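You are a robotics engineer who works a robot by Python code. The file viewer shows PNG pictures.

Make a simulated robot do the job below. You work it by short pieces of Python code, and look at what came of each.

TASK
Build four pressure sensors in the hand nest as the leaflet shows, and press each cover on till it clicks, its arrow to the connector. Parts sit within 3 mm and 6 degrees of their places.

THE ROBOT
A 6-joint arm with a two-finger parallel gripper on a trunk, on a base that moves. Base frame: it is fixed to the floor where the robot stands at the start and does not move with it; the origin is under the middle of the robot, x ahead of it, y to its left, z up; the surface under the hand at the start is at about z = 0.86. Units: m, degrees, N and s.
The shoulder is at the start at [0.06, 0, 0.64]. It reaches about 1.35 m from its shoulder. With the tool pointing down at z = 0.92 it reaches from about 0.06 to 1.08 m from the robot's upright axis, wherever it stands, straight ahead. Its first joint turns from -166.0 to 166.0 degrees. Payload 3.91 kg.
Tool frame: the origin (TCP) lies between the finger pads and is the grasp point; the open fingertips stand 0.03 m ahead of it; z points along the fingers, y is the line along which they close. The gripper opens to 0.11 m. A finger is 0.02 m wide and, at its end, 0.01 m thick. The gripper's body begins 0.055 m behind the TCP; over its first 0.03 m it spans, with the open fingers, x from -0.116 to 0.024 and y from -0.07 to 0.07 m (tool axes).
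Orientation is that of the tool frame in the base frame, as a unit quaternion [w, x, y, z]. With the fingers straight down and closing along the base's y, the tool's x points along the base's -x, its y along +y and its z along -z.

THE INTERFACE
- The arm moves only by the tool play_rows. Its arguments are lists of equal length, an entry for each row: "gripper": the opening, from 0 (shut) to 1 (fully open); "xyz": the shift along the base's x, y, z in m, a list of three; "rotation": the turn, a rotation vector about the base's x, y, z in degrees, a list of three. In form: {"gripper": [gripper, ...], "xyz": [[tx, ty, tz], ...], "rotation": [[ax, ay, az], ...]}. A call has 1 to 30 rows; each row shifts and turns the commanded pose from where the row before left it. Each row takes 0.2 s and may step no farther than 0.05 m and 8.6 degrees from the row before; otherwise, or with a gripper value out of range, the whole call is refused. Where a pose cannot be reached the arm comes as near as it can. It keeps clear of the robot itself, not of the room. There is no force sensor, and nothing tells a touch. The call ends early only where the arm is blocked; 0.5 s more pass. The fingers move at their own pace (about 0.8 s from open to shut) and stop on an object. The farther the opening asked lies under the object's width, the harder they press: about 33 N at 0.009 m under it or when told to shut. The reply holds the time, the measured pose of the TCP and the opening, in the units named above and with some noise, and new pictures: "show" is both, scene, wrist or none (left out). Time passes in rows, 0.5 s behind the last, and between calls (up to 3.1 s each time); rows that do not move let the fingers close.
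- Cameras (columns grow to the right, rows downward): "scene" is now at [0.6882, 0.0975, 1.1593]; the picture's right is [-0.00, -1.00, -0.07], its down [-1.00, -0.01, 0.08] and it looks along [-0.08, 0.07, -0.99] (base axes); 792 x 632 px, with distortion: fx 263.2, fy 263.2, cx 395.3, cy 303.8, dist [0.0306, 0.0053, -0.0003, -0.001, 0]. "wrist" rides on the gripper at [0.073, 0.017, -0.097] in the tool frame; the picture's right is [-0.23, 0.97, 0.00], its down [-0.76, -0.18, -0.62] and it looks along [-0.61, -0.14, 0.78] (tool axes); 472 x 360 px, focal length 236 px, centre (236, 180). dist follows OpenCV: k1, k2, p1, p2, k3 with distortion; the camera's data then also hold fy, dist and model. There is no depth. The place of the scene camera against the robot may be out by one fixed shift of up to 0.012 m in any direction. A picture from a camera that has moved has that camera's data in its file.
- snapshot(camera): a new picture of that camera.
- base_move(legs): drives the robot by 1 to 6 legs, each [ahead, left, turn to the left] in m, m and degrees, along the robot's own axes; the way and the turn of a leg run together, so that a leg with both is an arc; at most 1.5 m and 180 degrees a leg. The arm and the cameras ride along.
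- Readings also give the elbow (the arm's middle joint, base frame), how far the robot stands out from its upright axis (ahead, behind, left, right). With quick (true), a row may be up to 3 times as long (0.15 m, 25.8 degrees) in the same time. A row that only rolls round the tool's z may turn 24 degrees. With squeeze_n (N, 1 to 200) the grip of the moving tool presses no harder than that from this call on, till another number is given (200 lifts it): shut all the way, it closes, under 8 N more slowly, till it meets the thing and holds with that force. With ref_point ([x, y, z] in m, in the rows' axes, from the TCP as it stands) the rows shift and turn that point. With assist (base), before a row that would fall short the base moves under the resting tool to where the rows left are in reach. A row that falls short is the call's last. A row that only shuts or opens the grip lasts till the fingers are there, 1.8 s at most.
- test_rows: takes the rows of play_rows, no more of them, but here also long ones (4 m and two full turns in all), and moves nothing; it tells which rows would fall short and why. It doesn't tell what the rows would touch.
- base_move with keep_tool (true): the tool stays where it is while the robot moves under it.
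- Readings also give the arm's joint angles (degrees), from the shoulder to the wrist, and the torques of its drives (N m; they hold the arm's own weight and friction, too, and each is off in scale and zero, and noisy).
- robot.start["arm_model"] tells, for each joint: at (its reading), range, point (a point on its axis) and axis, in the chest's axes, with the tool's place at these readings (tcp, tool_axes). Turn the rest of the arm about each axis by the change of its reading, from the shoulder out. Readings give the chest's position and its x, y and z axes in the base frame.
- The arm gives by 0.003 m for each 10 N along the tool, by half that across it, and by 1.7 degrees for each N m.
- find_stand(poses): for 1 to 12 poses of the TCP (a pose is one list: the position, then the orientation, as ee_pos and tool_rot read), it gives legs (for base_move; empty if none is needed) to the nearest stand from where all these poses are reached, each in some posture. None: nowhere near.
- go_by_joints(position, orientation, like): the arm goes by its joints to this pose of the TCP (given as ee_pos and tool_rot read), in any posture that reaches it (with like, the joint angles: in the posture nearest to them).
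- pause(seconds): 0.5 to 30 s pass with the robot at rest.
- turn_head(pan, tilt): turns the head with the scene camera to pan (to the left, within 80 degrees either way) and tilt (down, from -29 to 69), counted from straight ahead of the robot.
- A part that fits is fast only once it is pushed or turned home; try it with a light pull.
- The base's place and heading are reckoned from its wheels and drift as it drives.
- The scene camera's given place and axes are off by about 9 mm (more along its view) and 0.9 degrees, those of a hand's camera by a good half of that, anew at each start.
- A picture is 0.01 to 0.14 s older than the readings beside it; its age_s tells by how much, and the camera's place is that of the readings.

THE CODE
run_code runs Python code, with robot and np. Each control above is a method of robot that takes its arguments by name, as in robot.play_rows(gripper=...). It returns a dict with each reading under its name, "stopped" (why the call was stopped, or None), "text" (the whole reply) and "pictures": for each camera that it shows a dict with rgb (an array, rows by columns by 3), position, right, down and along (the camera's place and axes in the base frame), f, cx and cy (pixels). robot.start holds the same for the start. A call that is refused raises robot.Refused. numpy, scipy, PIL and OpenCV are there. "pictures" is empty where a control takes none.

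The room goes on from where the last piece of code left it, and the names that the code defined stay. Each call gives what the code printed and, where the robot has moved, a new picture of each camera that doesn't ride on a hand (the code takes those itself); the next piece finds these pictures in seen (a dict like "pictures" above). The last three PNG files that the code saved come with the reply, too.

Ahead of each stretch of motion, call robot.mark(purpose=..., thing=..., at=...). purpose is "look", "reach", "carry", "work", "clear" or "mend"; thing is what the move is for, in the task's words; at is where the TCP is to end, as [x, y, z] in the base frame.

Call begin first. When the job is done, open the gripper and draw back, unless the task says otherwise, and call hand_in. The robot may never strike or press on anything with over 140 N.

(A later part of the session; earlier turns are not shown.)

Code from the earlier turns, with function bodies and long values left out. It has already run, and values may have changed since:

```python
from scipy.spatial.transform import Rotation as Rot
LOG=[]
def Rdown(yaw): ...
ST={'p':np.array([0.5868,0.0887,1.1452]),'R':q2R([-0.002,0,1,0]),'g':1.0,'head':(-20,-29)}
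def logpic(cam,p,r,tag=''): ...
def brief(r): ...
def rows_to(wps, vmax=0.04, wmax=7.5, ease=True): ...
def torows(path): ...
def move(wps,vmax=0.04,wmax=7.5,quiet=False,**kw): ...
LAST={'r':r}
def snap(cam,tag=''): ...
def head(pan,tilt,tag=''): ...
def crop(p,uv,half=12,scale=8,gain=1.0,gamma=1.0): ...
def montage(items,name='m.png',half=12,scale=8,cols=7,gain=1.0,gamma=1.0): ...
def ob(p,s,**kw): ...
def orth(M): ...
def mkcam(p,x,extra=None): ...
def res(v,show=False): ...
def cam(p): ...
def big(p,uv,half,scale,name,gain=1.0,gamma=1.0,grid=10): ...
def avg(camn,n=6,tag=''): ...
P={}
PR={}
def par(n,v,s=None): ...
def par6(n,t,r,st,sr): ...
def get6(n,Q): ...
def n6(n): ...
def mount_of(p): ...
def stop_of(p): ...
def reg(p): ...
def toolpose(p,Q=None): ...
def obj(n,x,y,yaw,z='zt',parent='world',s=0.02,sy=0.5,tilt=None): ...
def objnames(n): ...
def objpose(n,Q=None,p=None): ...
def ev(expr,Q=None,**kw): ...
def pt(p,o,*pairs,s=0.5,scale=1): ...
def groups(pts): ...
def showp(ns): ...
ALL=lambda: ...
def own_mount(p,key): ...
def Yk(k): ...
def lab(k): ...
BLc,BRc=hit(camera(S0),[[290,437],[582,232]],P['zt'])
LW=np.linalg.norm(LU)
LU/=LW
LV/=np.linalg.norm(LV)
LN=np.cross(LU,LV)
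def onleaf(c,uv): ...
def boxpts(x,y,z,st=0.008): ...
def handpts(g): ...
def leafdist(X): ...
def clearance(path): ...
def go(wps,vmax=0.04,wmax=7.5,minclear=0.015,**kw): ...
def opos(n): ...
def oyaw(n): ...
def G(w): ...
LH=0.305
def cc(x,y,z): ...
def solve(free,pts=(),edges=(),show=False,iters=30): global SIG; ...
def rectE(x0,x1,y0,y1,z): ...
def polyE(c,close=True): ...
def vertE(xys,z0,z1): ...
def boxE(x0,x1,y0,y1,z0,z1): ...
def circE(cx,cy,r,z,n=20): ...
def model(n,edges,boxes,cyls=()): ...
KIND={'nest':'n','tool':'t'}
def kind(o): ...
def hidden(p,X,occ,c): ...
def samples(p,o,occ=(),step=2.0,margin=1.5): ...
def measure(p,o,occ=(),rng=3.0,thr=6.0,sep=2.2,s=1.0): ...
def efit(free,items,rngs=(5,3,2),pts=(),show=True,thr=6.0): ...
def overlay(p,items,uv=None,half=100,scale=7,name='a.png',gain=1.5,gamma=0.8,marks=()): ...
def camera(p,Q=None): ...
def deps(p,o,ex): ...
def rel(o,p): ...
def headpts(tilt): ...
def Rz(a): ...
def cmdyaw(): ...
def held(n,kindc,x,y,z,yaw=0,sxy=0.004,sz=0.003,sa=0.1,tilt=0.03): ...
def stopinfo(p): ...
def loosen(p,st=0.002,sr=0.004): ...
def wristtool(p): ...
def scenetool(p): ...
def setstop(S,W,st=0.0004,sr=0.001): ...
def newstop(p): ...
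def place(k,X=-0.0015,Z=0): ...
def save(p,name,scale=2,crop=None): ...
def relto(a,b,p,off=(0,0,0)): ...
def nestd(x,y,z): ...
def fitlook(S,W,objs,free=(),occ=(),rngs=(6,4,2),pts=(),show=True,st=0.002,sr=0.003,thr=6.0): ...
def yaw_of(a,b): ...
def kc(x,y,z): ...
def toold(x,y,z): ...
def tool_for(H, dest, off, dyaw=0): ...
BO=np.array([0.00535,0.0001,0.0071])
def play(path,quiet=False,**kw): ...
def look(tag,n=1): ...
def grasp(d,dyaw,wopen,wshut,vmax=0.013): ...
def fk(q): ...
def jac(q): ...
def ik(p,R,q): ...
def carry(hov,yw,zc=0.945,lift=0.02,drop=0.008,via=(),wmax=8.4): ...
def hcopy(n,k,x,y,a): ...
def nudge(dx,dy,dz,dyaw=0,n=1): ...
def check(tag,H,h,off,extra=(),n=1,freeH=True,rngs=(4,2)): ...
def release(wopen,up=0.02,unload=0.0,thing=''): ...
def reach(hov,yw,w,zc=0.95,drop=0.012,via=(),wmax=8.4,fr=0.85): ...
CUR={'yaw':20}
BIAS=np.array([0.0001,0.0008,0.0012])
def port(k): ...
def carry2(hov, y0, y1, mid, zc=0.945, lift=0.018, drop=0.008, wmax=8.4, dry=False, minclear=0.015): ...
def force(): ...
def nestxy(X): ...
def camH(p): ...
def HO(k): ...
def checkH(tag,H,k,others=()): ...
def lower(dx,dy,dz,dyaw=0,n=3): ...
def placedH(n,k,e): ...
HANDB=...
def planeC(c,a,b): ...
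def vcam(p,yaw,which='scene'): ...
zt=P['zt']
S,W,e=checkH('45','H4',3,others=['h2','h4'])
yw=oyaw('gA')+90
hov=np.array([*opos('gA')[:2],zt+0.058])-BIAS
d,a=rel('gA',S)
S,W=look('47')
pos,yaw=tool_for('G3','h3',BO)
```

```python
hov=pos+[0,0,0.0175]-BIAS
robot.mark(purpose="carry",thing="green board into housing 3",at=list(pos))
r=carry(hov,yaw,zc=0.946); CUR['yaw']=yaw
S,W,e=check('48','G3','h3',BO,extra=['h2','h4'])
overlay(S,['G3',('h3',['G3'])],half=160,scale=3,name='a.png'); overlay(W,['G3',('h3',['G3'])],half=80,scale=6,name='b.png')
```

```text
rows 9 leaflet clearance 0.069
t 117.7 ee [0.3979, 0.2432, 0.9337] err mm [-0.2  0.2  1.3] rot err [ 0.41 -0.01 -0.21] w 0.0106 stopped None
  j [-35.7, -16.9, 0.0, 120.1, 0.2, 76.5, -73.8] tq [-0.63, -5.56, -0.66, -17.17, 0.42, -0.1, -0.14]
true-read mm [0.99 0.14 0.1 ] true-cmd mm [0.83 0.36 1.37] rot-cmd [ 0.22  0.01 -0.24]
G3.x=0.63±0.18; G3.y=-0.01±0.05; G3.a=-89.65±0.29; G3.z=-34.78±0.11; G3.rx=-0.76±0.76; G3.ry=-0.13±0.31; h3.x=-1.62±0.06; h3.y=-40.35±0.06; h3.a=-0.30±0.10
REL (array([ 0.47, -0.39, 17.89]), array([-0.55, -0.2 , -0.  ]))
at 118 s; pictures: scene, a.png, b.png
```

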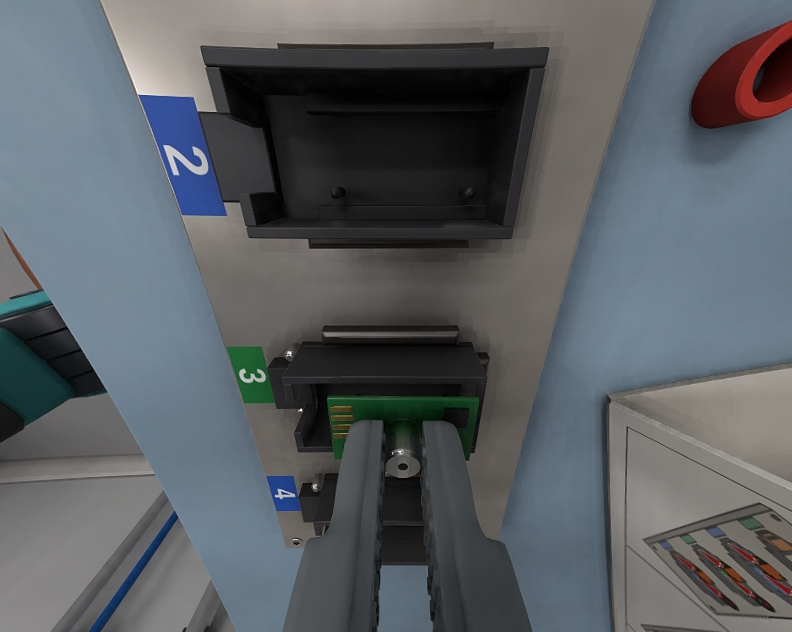

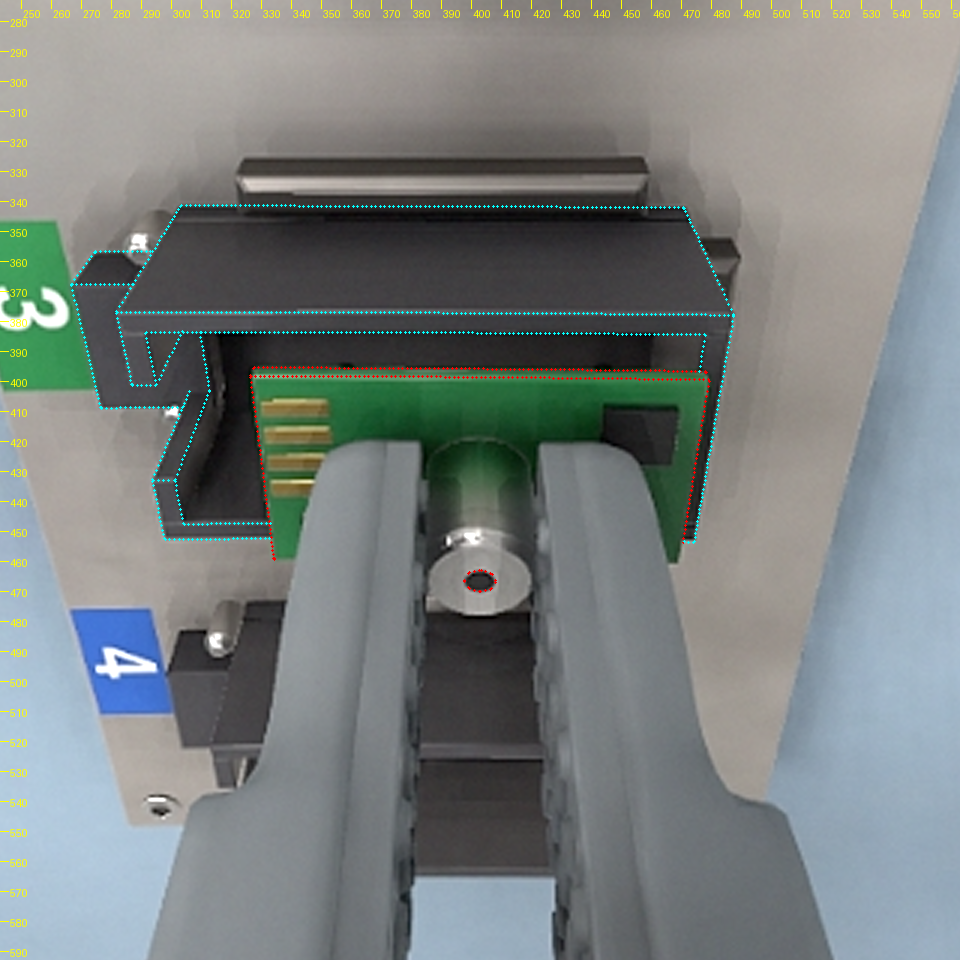

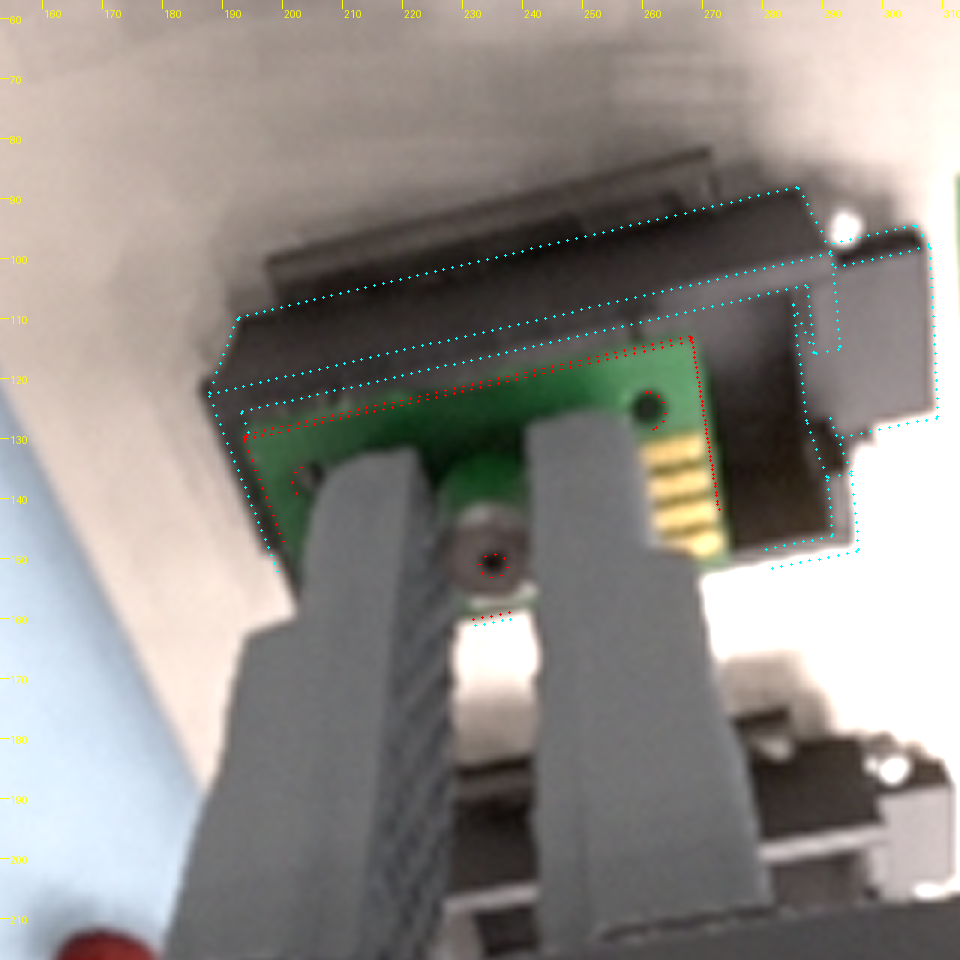

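```python
r=lower(-0.4,0.35,-11,0,n=3)
S,W,e=check('49','G3','h3',BO,extra=['h2','h4'])
overlay(S,['G3',('h3',['G3'])],half=160,scale=3,name='a.png'); overlay(W,['G3',('h3',['G3'])],half=80,scale=6,name='b.png')
```

```text
t 118.7 ee [0.397, 0.2439, 0.9232] err mm [-0.6  0.7  1.8] rot err [ 0.41 -0.01 -0.21] w 0.0106 stopped None
  j [-35.7, -16.8, 0.0, 121.2, 0.2, 75.3, -73.8] tq [-0.76, -5.62, -0.88, -17.54, 0.4, -0.16, -0.07]
true-read mm [ 1.2  -0.66 -0.21] true-cmd mm [0.64 0.07 1.56] rot-cmd [ 0.21 -0.16 -0.16]
G3.x=0.31±0.24; G3.y=0.02±0.06; G3.a=-89.92±0.44; G3.z=-34.94±0.11; G3.rx=-0.57±0.73; G3.ry=-0.10±0.41; h3.x=-1.69±0.06; h3.y=-40.28±0.06; h3.a=-0.27±0.09
REL (array([-0.07, -0.69,  6.91]), array([-0.42, -0.33, -0.23]))
at 119 s; pictures: scene, a.png, b.png
```

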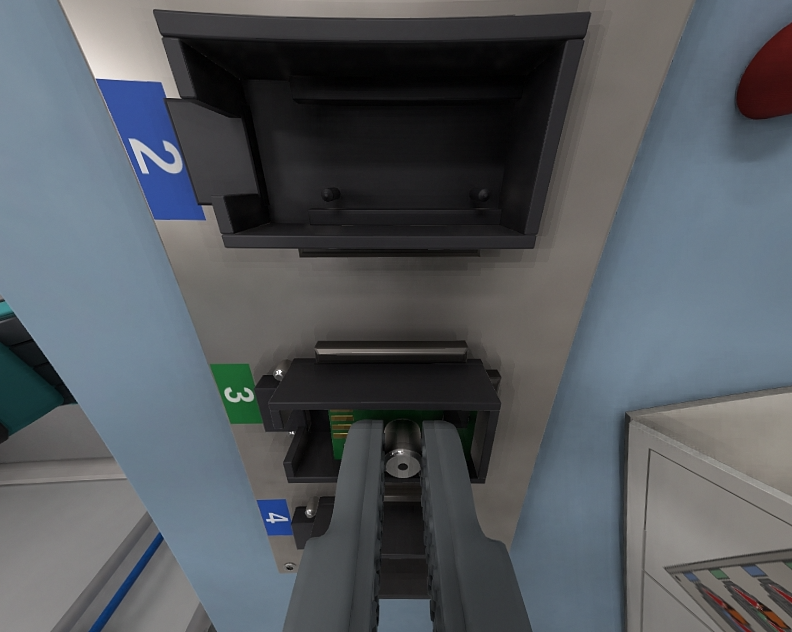

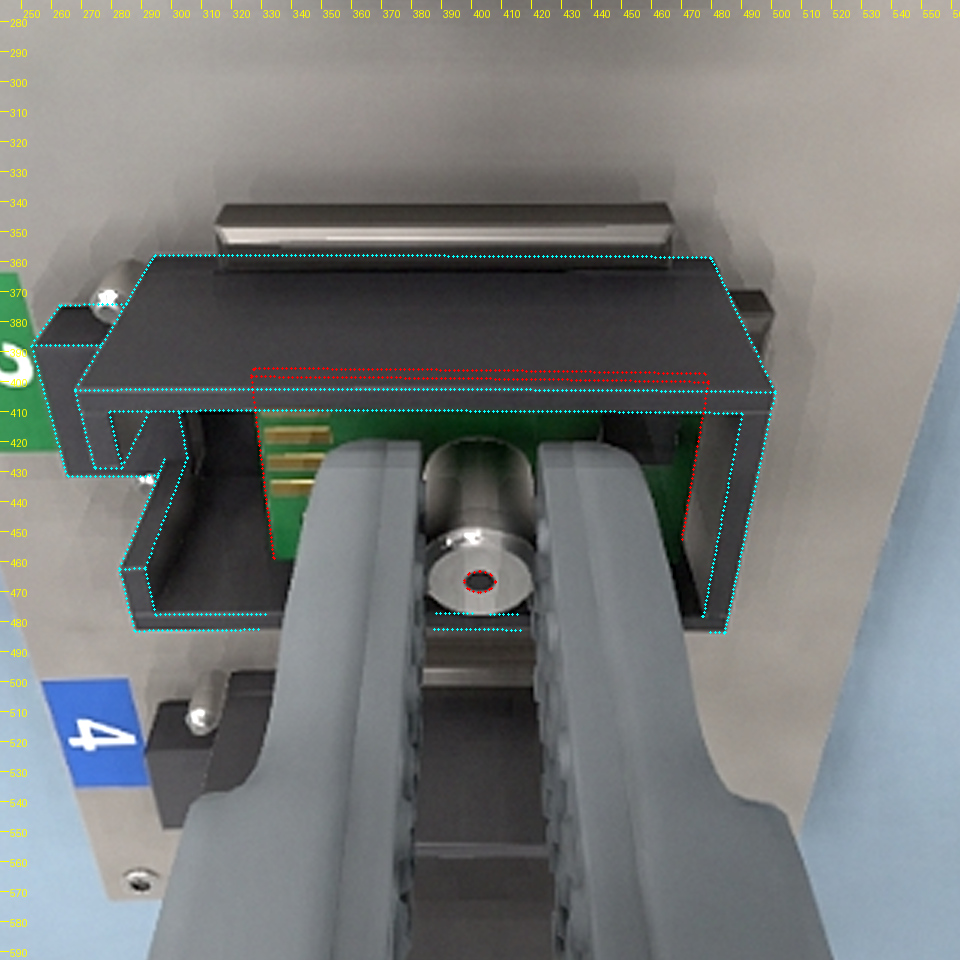

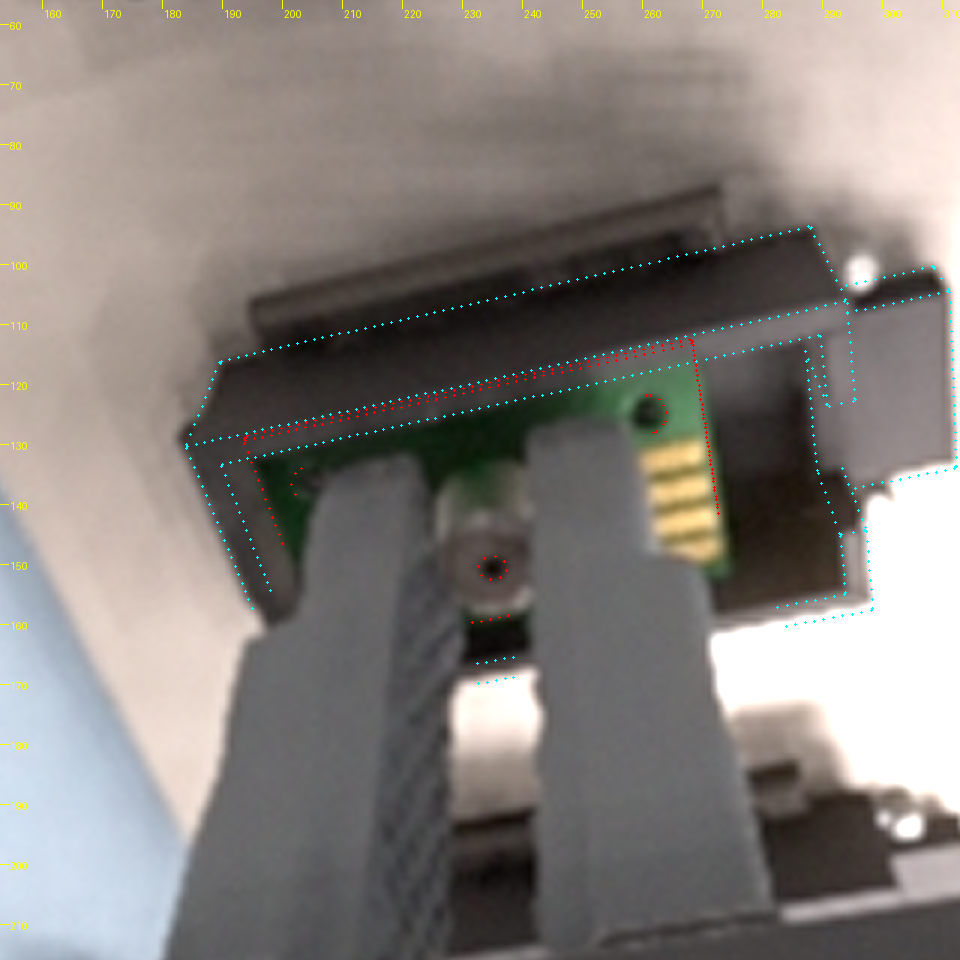

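```python
r=lower(0.05,0.6,-(e[0][2]+0.8),0.1,n=4)
S,W,e=check('50','G3','h3',BO,extra=['h2','h4'])
overlay(S,['G3',('h3',['G3'])],half=160,scale=3,name='a.png'); overlay(W,['G3',('h3',['G3'])],half=80,scale=6,name='b.png')
```

```text
t 119.8 ee [0.3984, 0.2432, 0.9167] err mm [ 1.  -0.5  3. ] rot err [ 0.41 -0.01 -0.31] w 0.0106 stopped None
  j [-35.8, -16.7, 0.0, 121.8, 0.3, 74.6, -73.7] tq [-0.72, -4.82, -1.01, -15.96, 0.27, -0.1, -0.12]
true-read mm [-0.52  0.83 -0.4 ] true-cmd mm [0.48 0.28 2.58] rot-cmd [ 0.21 -0.11 -0.25]
G3.x=0.07±0.32; G3.y=0.03±0.09; G3.a=-89.57±1.05; G3.z=-34.98±0.15; G3.rx=-1.24±1.07; G3.ry=-0.00±0.55; h3.x=-1.69±0.06; h3.y=-40.20±0.05; h3.a=-0.22±0.09
REL (array([-0.15, -0.14,  0.18]), array([-1.08, -0.18,  0.09]))
at 120 s; pictures: scene, a.png, b.png
```

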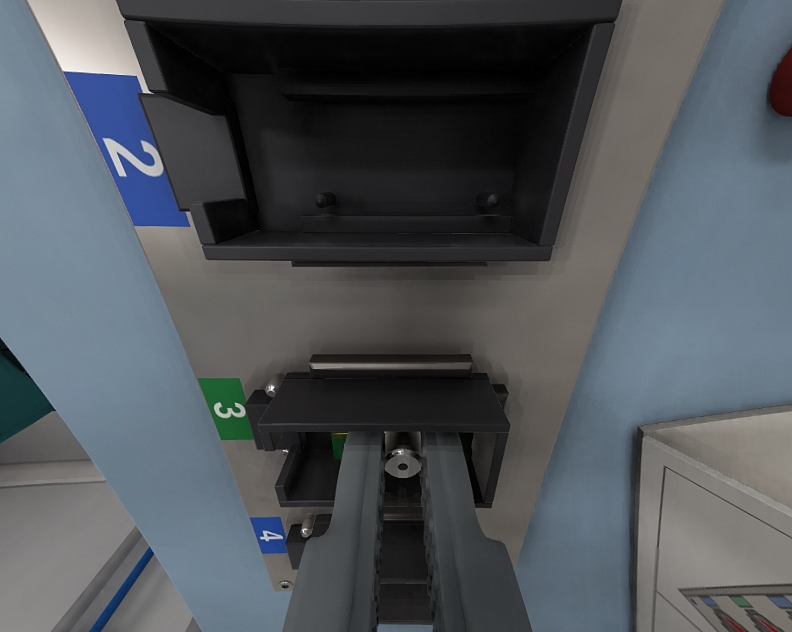

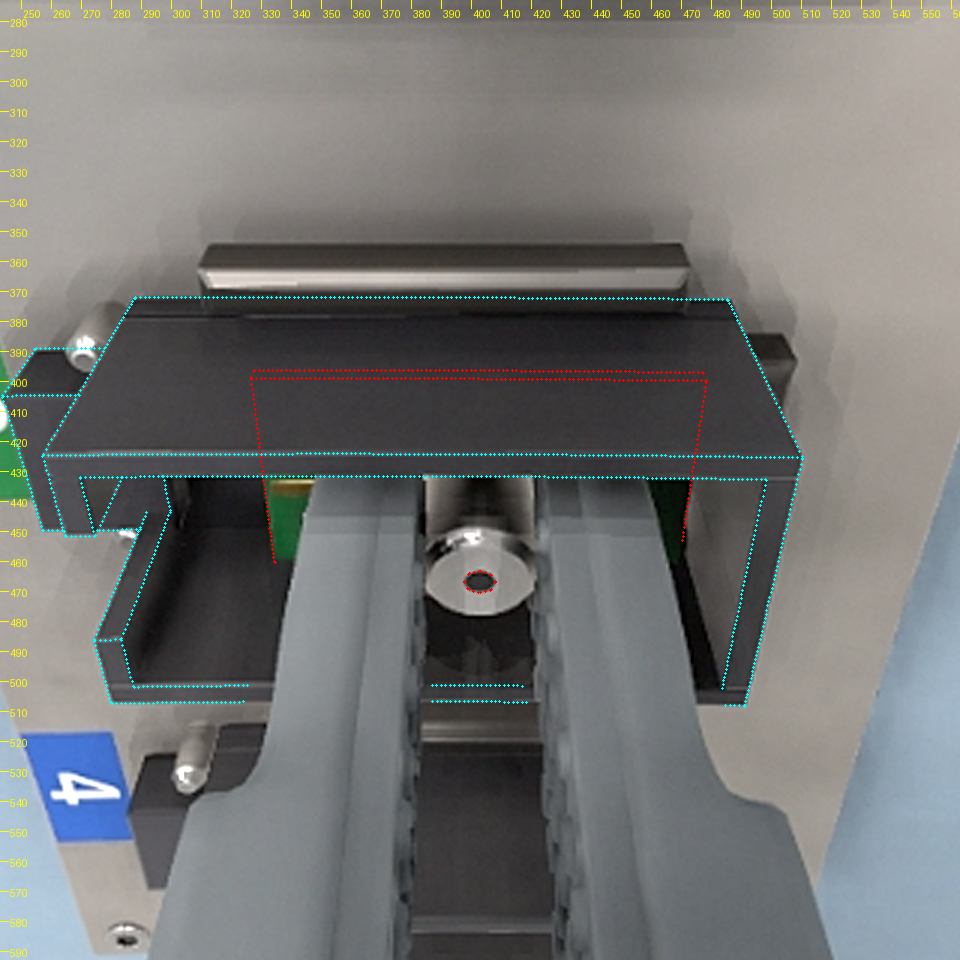

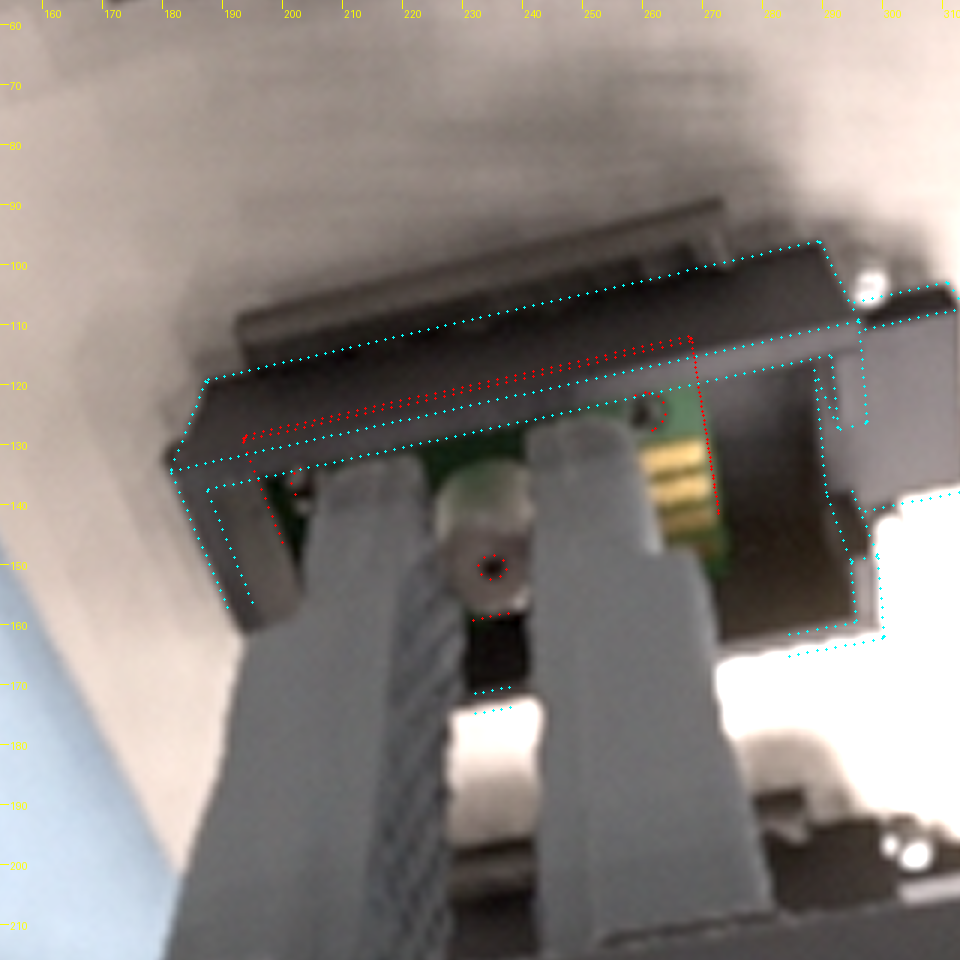

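```python
print(len(HANDB)); 
for z in np.unique(np.round(HANDB[:,2],3))[::3]:
    m=np.abs(HANDB[:,2]-z)<0.001; print(z,HANDB[m,0].min().round(3),HANDB[m,0].max().round(3),HANDB[m,1].min().round(3),HANDB[m,1].max().round(3))
print(BLc,LU,LV,LN,LW,LH, BLc+LV*LH)
for n,zz,w in [('bA',0.0355,0.024),('bB',0.0355,0.024),('kC',0.038,0.024),('kD',0.038,0.024)]:
    for dy in (90,-90):
        yw=oyaw(n)+dy; p=np.array([*opos(n)[:2],zt+zz])
        print(n,opos(n).round(3),round(yw),[round(clearance([(p+[0,0,h],Rdown(yw),G(w))]),3) for h in (0,0.03,0.06)])
for n in ['rB','rC']:
    for yw in (110,-70,20,65,155):
        p=np.array([*opos(n)[:2],zt+0.0346]); print(n,yw,[round(clearance([(p+[0,0,h],Rdown(yw),G(0.032))]),3) for h in (0,0.03,0.06)])
print(robot.start['arm_model']); print(LAST['r']['text'][:1500])
```

```text
4344
-0.3 -0.05 0.05 -0.05 0.05
-0.277 -0.05 0.05 -0.05 0.05
-0.254 -0.05 0.05 -0.05 0.05
-0.231 -0.05 0.05 -0.05 0.05
-0.208 -0.05 0.05 -0.05 0.05
-0.19 -0.064 -0.064 -0.08 0.08
-0.183 -0.078 -0.061 -0.08 0.08
-0.176 -0.075 -0.058 -0.08 0.08
-0.171 -0.105 -0.088 -0.08 0.08
-0.168 -0.112 -0.095 -0.08 0.08
-0.164 -0.119 -0.085 -0.08 0.08
-0.161 -0.125 0.03 -0.08 0.08
-0.158 -0.132 -0.058 -0.08 0.08
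-0.155 -0.139 0.03 -0.08 0.08
-0.152 -0.146 -0.055 -0.08 0.08
-0.149 -0.136 -0.045 -0.08 0.08
-0.146 -0.102 0.03 -0.08 0.08
-0.143 -0.109 -0.075 -0.08 0.08
-0.14 -0.116 0.1 -0.08 0.08
-0.137 -0.139 -0.089 -0.08 0.08
-0.134 -0.129 -0.038 -0.08 0.08
-0.131 -0.136 0.03 -0.08 0.08
-0.128 -0.126 -0.035 -0.08 0.08
-0.125 -0.133 0.1 -0.08 0.08
-0.122 -0.099 -0.049 -0.08 0.08
-0.119 -0.106 -0.056 -0.08 0.08
-0.116 -0.113 0.03 -0.08 0.08
-0.113 -0.12 -0.029 -0.08 0.08
-0.11 -0.126 0.1 -0.08 0.08
-0.107 -0.116 -0.026 -0.08 0.08
-0.104 -0.123 -0.032 -0.08 0.08
-0.101 -0.073 0.03 -0.08 0.08
-0.098 -0.08 -0.046 -0.08 0.08
-0.095 -0.103 0.1 -0.08 0.08
-0.092 -0.11 -0.019 -0.08 0.08
-0.089 -0.117 -0.026 -0.08 0.08
-0.086 -0.107 0.03 -0.08 0.08
-0.083 -0.114 -0.023 -0.08 0.08
-0.08 -0.063 0.1 -0.08 0.08
-0.077 -0.07 0.03 -0.08 0.08
-0.074 -0.077 -0.043 -0.08 0.08
-0.071 -0.1 0.03 -0.08 0.08
-0.068 -0.107 -0.057 -0.08 0.08
-0.065 -0.097 -0.006 -0.08 0.08
-0.062 -0.104 0.03 -0.08 0.08
-0.059 -0.094 -0.003 -0.08 0.08
-0.056 -0.06 -0.01 -0.08 0.08
-0.053 -0.067 -0.017 -0.08 0.08
-0.05 -0.074 -0.04 -0.08 0.08
-0.047 -0.081 -0.047 -0.08 0.08
-0.043 -0.071 -0.037 -0.08 0.08
-0.039 -0.061 -0.044 -0.08 0.08
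-0.034 -0.091 -0.057 -0.08 0.08
-0.027 -0.088 -0.071 -0.08 0.08
[0.49898904 0.25644784 0.86276315] [ 0.59878365 -0.80091082  0.        ] [0.39263339 0.29354386 0.87159108] [-0.69806673 -0.52189449  0.4902336 ] 0.4201107191052324 0.305 [0.61874223 0.34597872 1.12859843]
bA [0.611 0.426 0.86 ] 132 [np.float64(0.015), np.float64(0.015), np.float64(0.014)]
bA [0.611 0.426 0.86 ] -48 [np.float64(0.0), np.float64(0.0), np.float64(0.0)]
bB [0.614 0.533 0.86 ] 106 [np.float64(0.103), np.float64(0.093), np.float64(0.086)]
bB [0.614 0.533 0.86 ] -74 [np.float64(0.05), np.float64(0.044), np.float64(0.038)]
kC [0.536 0.392 0.864] -72 [np.float64(0.0), np.float64(0.0), np.float64(0.0)]
kC [0.536 0.392 0.864] -252 [np.float64(0.0), np.float64(0.0), np.float64(0.001)]
kD [0.702 0.47  0.864] 230 [np.float64(0.041), np.float64(0.026), np.float64(0.012)]
kD [0.702 0.47  0.864] 50 [np.float64(0.086), np.float64(0.072), np.float64(0.058)]
rB 110 [np.float64(0.041), np.float64(0.055), np.float64(0.069)]
rB -70 [np.float64(0.0), np.float64(0.001), np.float64(0.001)]
rB 20 [np.float64(0.009), np.float64(0.006), np.float64(0.003)]
rB 65 [np.float64(0.052), np.float64(0.048), np.float64(0.048)]
rB 155 [np.float64(0.016), np.float64(0.024), np.float64(0.031)]
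rC 110 [np.float64(0.139), np.float64(0.125), np.float64(0.113)]
rC -70 [np.float64(0.088), np.float64(0.074), np.float64(0.06)]
rC 20 [np.float64(0.148), np.float64(0.148), np.float64(0.15)]
rC 65 [np.float64(0.144), np.float64(0.132), np.float64(0.121)]
rC 155 [np.float64(0.159), np.float64(0.155), np.float64(0.155)]
{'at': [-9.69, -4.94, 0.0, 87.36, -0.02, 97.49, 9.69], 'range': [[-164.0, 164.0], [-84.0, 118.0], [0.0, 0.0], [2.0, 147.0], [-164.0, 164.0], [-115.0, 115.0], [-172.0, 172.0]], 'point': [[-0.0012, -0.0001, -0.1493], [-0.0016, -0.0002, 0.0007], [-0.0172, -0.0028, 0.1778], [-0.008, -0.0012, 0.5952], [0.1569, 0.027, 0.6646], [0.5203, 0.089, 0.7146], [0.5206, 0.089, 0.6446]], 'axis': [[0.0025, 0.0003, -1.0], [-0.1682, 0.9857, -0.0002], [0.0, 0.0, 0.0], [-0.1682, 0.9857, -0.0002], [0.9768, 0.1667, 0.1344], [-0.1682, 0.9858, -0.0005], [0.0042, 0.0002, -1.0]], 'slides': [False, False, False, False, False, False, False], 'tcp': [0.5212, 0.0891, 0.5096], 'tool_axes': [[-1.0, 0.0001, -0.0042], [0.0001, 1.0, 0.0002], [0.0042, 0.0002, -1.0]]}
time_s: 119.8
ee_pos: [0.3984, 0.2432, 0.9167]
tool_rot: [-0.003, 0.817, -0.577, -0.002]
width: 0.0106
joint angles: [-35.8, -16.7, 0.0, 121.8, 0.3, 74.6, -73.7]
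joint torques: [-0.72, -4.82, -1.01, -15.96, 0.27, -0.1, -0.12]
elbow: [-0.0419, -0.0731, 1.2186]
joints allow a turn about the tool's z of: [240.0, -90.0]
robot x, y, heading: [-0.0009, -0.0026, 0.1]
stands out: [0.463, 0.305, 0.361, 0.305]
chest position: [0.0616, -0.0005, 0.6399]
chest axes: [[1.0, 0.0, -0.0014], [0.0, 1.0, -0.0003], [0.0014, 0.0003, 1.0]]
head pan, tilt: [0.0, 25.1]
at 120 s; pictures: none, as the robot has not moved
```

```python
print(len(LOG), type(LOG[0]), LOG[0].keys() if isinstance(LOG[0],dict) else LOG[0])
for L in LOG:
    r_=L if isinstance(L,dict) else L[-1]
    if 'stands out' in r_:
        q=r_['tool_rot']; R_=Rot.from_quat([q[1],q[2],q[3],q[0]]).as_matrix(); yw=np.degrees(np.arctan2(-R_[1,0],-R_[0,0]))
        so=r_['stands out']; ee=np.array(r_['ee_pos']); b=r_['robot x, y, heading']
        print(np.round(ee,3),round(yw),'ahead %.3f left %.3f right %.3f'%(so[0]-ee[0]+b[0],so[2]-ee[1]+b[1],so[3]+ee[1]-b[1]),so,r_['width'],round(-r_['joint angles'][0]))
```

```text
101 <class 'dict'> dict_keys(['position', 'right', 'down', 'along', 'f', 'cx', 'cy', 'fy', 'dist', 'model', 'age_s', 'rgb', 'cam', 'ee', 'q', 'w', 'head', 'tag', 'j', 'cmd_p', 'cmd_R', 'id', 'mk', 'sk', 'Rt', 'et'])
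at 120 s; pictures: none, as the robot has not moved
```

```python
LEAN={'a':0.0}
def RL(yaw,lean): return Rot.from_euler('z',yaw,degrees=True)*Rot.from_euler('y',lean,degrees=True)*Rot.from_matrix(np.diag([-1.,1,-1]))
def Rdown(yaw): return RL(yaw,LEAN['a'])
def relh(o,p):
    t,R=objpose(o,P,p); t0,R0=objpose('tool',P,p); y=np.degrees(np.arctan2(R0[1,0],R0[0,0]))
    return np.round(Rz(-y).apply(t-t0)*1000,2), round((np.degrees(np.arctan2(R[1,0],R[0,0]))-y+180)%360-180,2)
def held_from(n,kindc,o,S,y0=True,**kw):
    t,R=objpose(o,P,S); t0,R0=objpose('tool',P,S); d=R0.T@(t-t0); M=R0.T@R
    a=np.degrees(np.arctan2(M[1,0]-M[0,1],M[0,0]+M[1,1])); rv=(Rz(-a)*Rot.from_matrix(M)).as_rotvec()
    held(n,kindc,d[0],d[1],d[2],yaw=a,**kw)
    for k,v in zip(('.rx','.ry'),rv): P[n+k]=v; PR[n+k]=(v,PR[n+k][1])
def tool_for(H,dest,off,dyaw=0):
    t,R=objpose(dest); X=t+R@np.array(off); yaw=np.degrees(np.arctan2(R[1,0],R[0,0]))+dyaw-oyaw(H)
    return X-(Rz(yaw)*Rot.from_euler('y',LEAN['a'],degrees=True)).apply([P[H+'.x'],P[H+'.y'],P[H+'.z']]),yaw
def armclear(path):
    # distance of the forearm's axis from the leaflet
    out=[]
    for p,R,g in path:
        w=p+R.apply([0,0,-0.205]); sh=np.array([0.06,0,0.64]); d=w-sh; D=np.linalg.norm(d); L1,L2=0.595,0.549
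        a=(L1**2-L2**2+D**2)/(2*D); h=np.sqrt(max(0,L1**2-a**2)); u=d/D; n=np.array([0,0,1.])-u*u[2]; n/=np.linalg.norm(n); el=sh+a*u+h*n
        out.append(leafdist(el+np.linspace(0,1,60)[:,None]*(w-el)).min())
    return min(out)
p0=ST['p']+[0,0,0.03]; yw=oyaw('bA')+90; ln=6
hov=np.array([*opos('bA')[:2],zt+0.058])+Rz(yw).apply([0.003,0,0])-BIAS
ST0=dict(ST); ST['p']=p0
wps=[(p0+[0.002,0.008,0.008],RL(110,0),G(0.015)),([0.44,0.37,0.957],RL(115,3),G(0.024)),([0.50,0.44,0.955],RL(122,6),G(0.024)),([0.57,0.455,0.945],RL(129,6),G(0.024)),(hov+[0,0,0.012],RL(yw,6),G(0.024),0.025),(hov,RL(yw,6),G(0.024),0.012)]
path=rows_to(wps,wmax=8.4); ST.update(ST0)
for q in path: print(np.round(q[0],3),round(clearance([q]),3),round(armclear([q]),3))
print(clearance([(hov-[0,0,0.022],RL(yw,6),G(0.02))]),armclear([(hov-[0,0,0.022],RL(yw,6),G(0.02))]))
```

```text
[0.402 0.259 0.952] 0.082 0.219
[0.414 0.295 0.954] 0.078 0.202
[0.427 0.331 0.955] 0.074 0.191
[0.439 0.368 0.957] 0.081 0.186
[0.463 0.397 0.956] 0.056 0.177
[0.488 0.426 0.955] 0.049 0.173
[0.519 0.444 0.952] 0.048 0.163
[0.557 0.452 0.947] 0.033 0.143
[0.582 0.447 0.94 ] 0.017 0.123
[0.6   0.433 0.932] 0.018 0.101
[0.608 0.428 0.922] 0.026 0.091
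[0.608 0.428 0.917] 0.029 0.091
0.03909750627406882 0.09013099231450411
at 120 s; pictures: none, as the robot has not moved
```

```python
KIND['g3']='g'; obj('g3',0.00546,0.0001,0,z=(0.00726,0.001),parent='h3',s=0.001,sy=0.02)
p0=ST['p']+[0,0,0.03]
ST0=dict(ST); ST['p']=p0
wps=[(p0+[0.002,0.008,0.008],RL(110,0),G(0.015)),([0.43,0.37,0.957],RL(115,3),G(0.024)),([0.49,0.45,0.95],RL(122,6),G(0.024)),([0.565,0.475,0.932],RL(129,6),G(0.024)),([0.597,0.445,0.92],RL(yw,6),G(0.024),0.025),(hov,RL(yw,6),G(0.024),0.014)]
path=rows_to(wps,wmax=8.4); ST.update(ST0)
print([round(clearance([q]),3) for q in path])
assert clearance(path)>0.025
release(0.015,up=0.03,thing='green board in housing 3')
robot.mark(purpose="reach",thing="blue board for place 2",at=[hov[0],hov[1],zt+0.0363])
r=go(wps,wmax=8.4); CUR['yaw']=yw; LEAN['a']=6
S,W=look('51')
fitlook(S,W,['bA'],['bA'],['bA'],rngs=(12,8,5,3,2))
print(relh('bA',S))
overlay(S,['bA'],half=100,scale=5,name='a.png'); overlay(W,['bA'],half=80,scale=6,name='b.png'); save(W,'c.png')
```

```text
[np.float64(0.083), np.float64(0.081), np.float64(0.08), np.float64(0.09), np.float64(0.067), np.float64(0.06), np.float64(0.067), np.float64(0.056), np.float64(0.049), np.float64(0.032), np.float64(0.029), np.float64(0.029), np.float64(0.029)]
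rows 13 leaflet clearance 0.029
t 124.6 ee [0.6099, 0.4305, 0.9166] err mm [ 1.4  3.  -0. ] rot err [ 0.16  0.28 -0.14] w 0.0238 stopped None
  j [-39.8, 10.2, 0.0, 94.1, -5.9, 75.4, -90.9] tq [-0.96, -34.91, -0.69, -16.92, 0.1, -0.06, -0.01]
   S51 bA edges 116 rms 0.17 med 0.09
   W51 bA edges 71 rms 0.43 med 0.15
true-read mm [-0.38 -0.41  0.68] true-cmd mm [1.03 2.58 0.67] rot-cmd [ 0.16  0.32 -0.11]
(array([ -4.47,   1.4 , -57.47]), np.float64(-89.83))
at 125 s; pictures: scene, a.png, b.png, c.png
```

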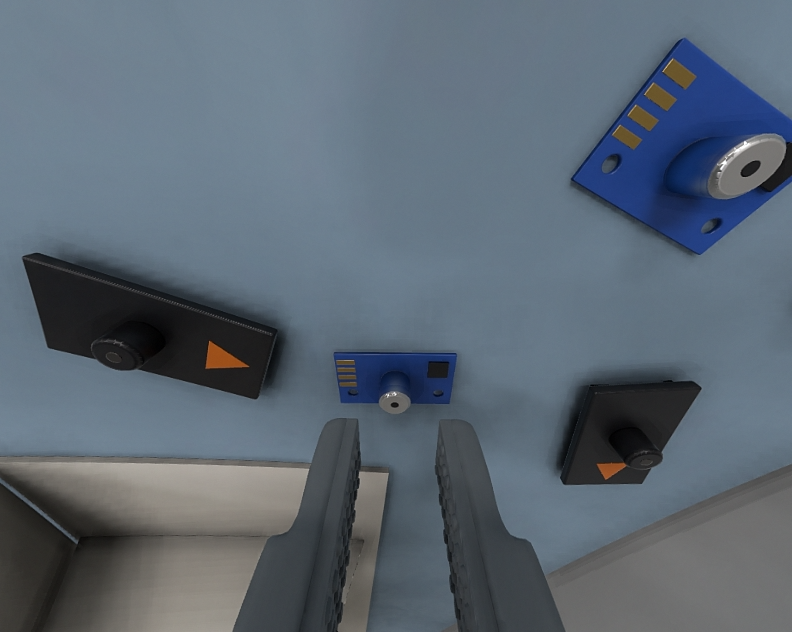

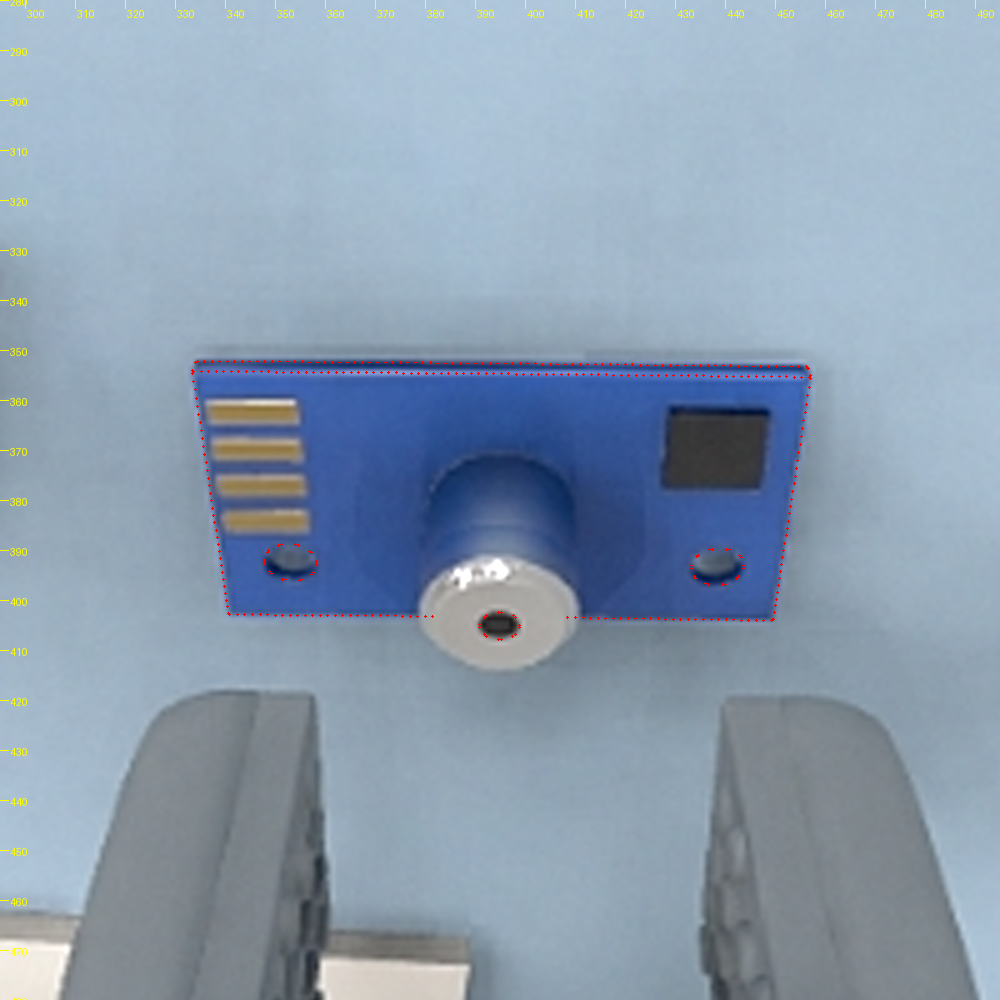

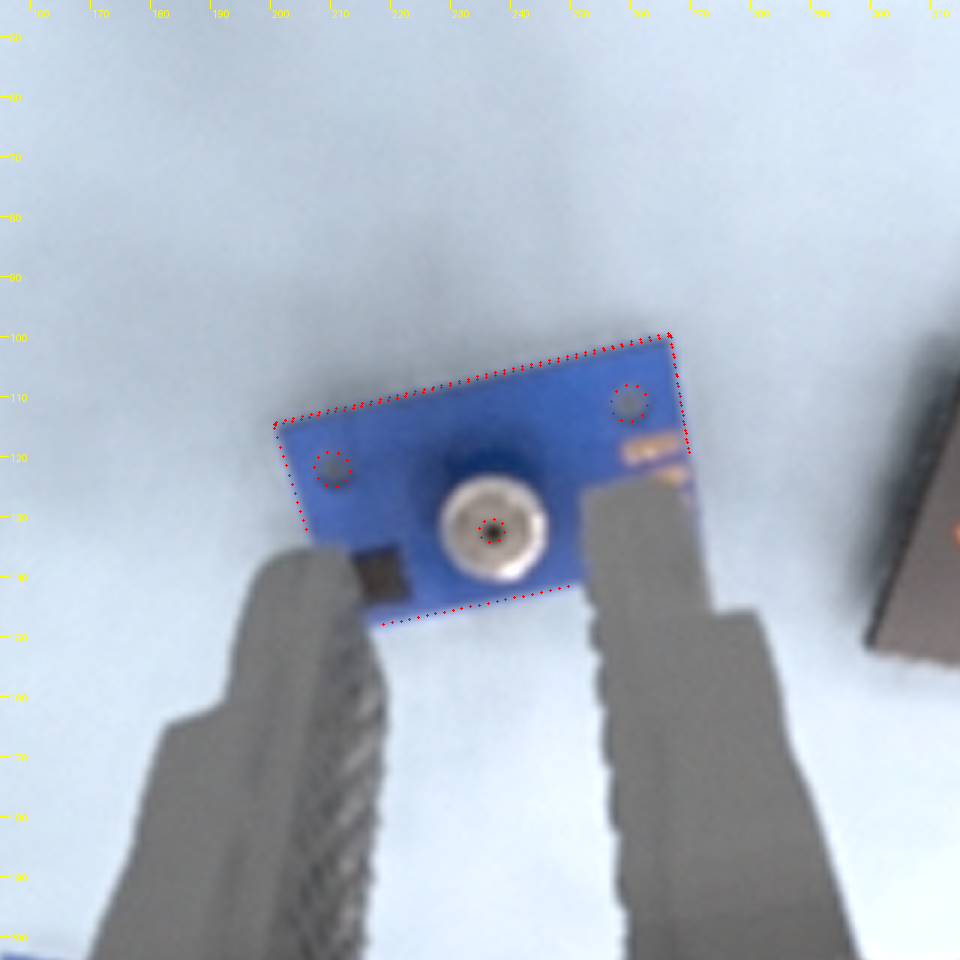

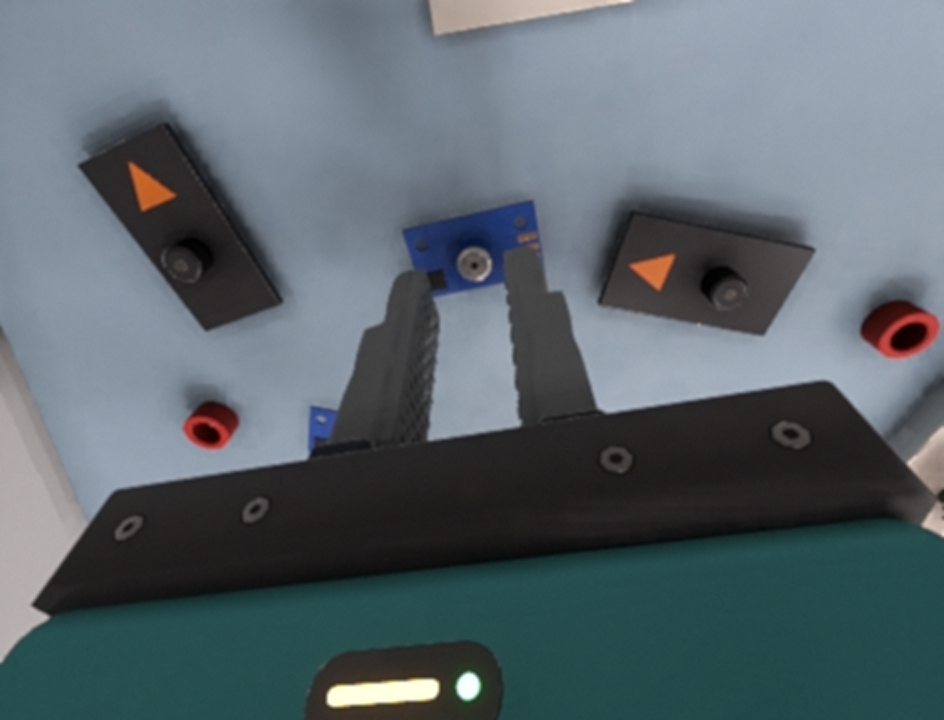

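```python
for o in ['kC','kD','bB']:
    print(o,opos(o).round(4),round(oyaw(o),1),end=' -> ')
    efit(objnames(o),[(S,o,[o]),(W,o,[o])],rngs=(10,6,4,2),show=False); print(opos(o).round(4),round(oyaw(o),1))
overlay(S,['kC','kD','bB'],uv=np.array([400,316]),half=400,scale=1,name='b.png')
overlay(W,['kC','kD','rB','rC'],uv=np.array([236,180]),half=240,scale=2,name='c.png')
r=grasp((-1.1,0.5,-21.4),0.15,0.020,0.003)
S,W=look('52')
held_from('B2','g','bA',S)
fitlook(S,W,['B2'],['B2'],['B2'],rngs=(5,3,2))
showp(objnames('B2')); print(relh('B2',S))
overlay(S,['B2'],half=100,scale=5,name='a.png')
pos,yaw=tool_for('B2','h2',BO); print(pos,yaw,CUR)
```

```text
kC [0.5359 0.3917 0.8643] -161.6 -> [0.5364 0.3913 0.8643] -161.4
kD [0.7022 0.4703 0.8643] 139.7 -> [0.7033 0.4702 0.8643] 139.9
bB [0.614  0.5329 0.8598] 16.2 -> [0.6144 0.533  0.8598] 16.4
t 126.5 ee [0.6093, 0.4285, 0.8964] err mm [0.4 2.1 1.2] rot err [ 0.32  0.09 -0.17] w 0.0107 stopped None
  j [-39.7, 10.4, 0.0, 96.1, -6.0, 73.0, -90.7] tq [-0.99, -34.37, -0.59, -17.15, 0.09, 0.01, -0.09]
   S52 B2 edges 208 rms 0.49 med 0.49
   W52 B2 edges 65 rms 0.45 med 0.31
true-read mm [ 0.03  0.04 -0.38] true-cmd mm [0.48 2.18 0.81] rot-cmd [ 0.27  0.07 -0.25]
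B2.x=0.15±0.20; B2.y=-0.08±0.06; B2.a=-89.65±0.32; B2.z=-36.63±0.12; B2.rx=4.88±0.72; B2.ry=-0.43±0.33
(array([ -3.52,  -0.17, -36.46]), np.float64(-89.61))
[0.36934641 0.32307322 0.91758452] 109.54493707872157 {'yaw': np.float64(132.18208717681517)}
at 127 s; pictures: scene, b.png, c.png, a.png
```

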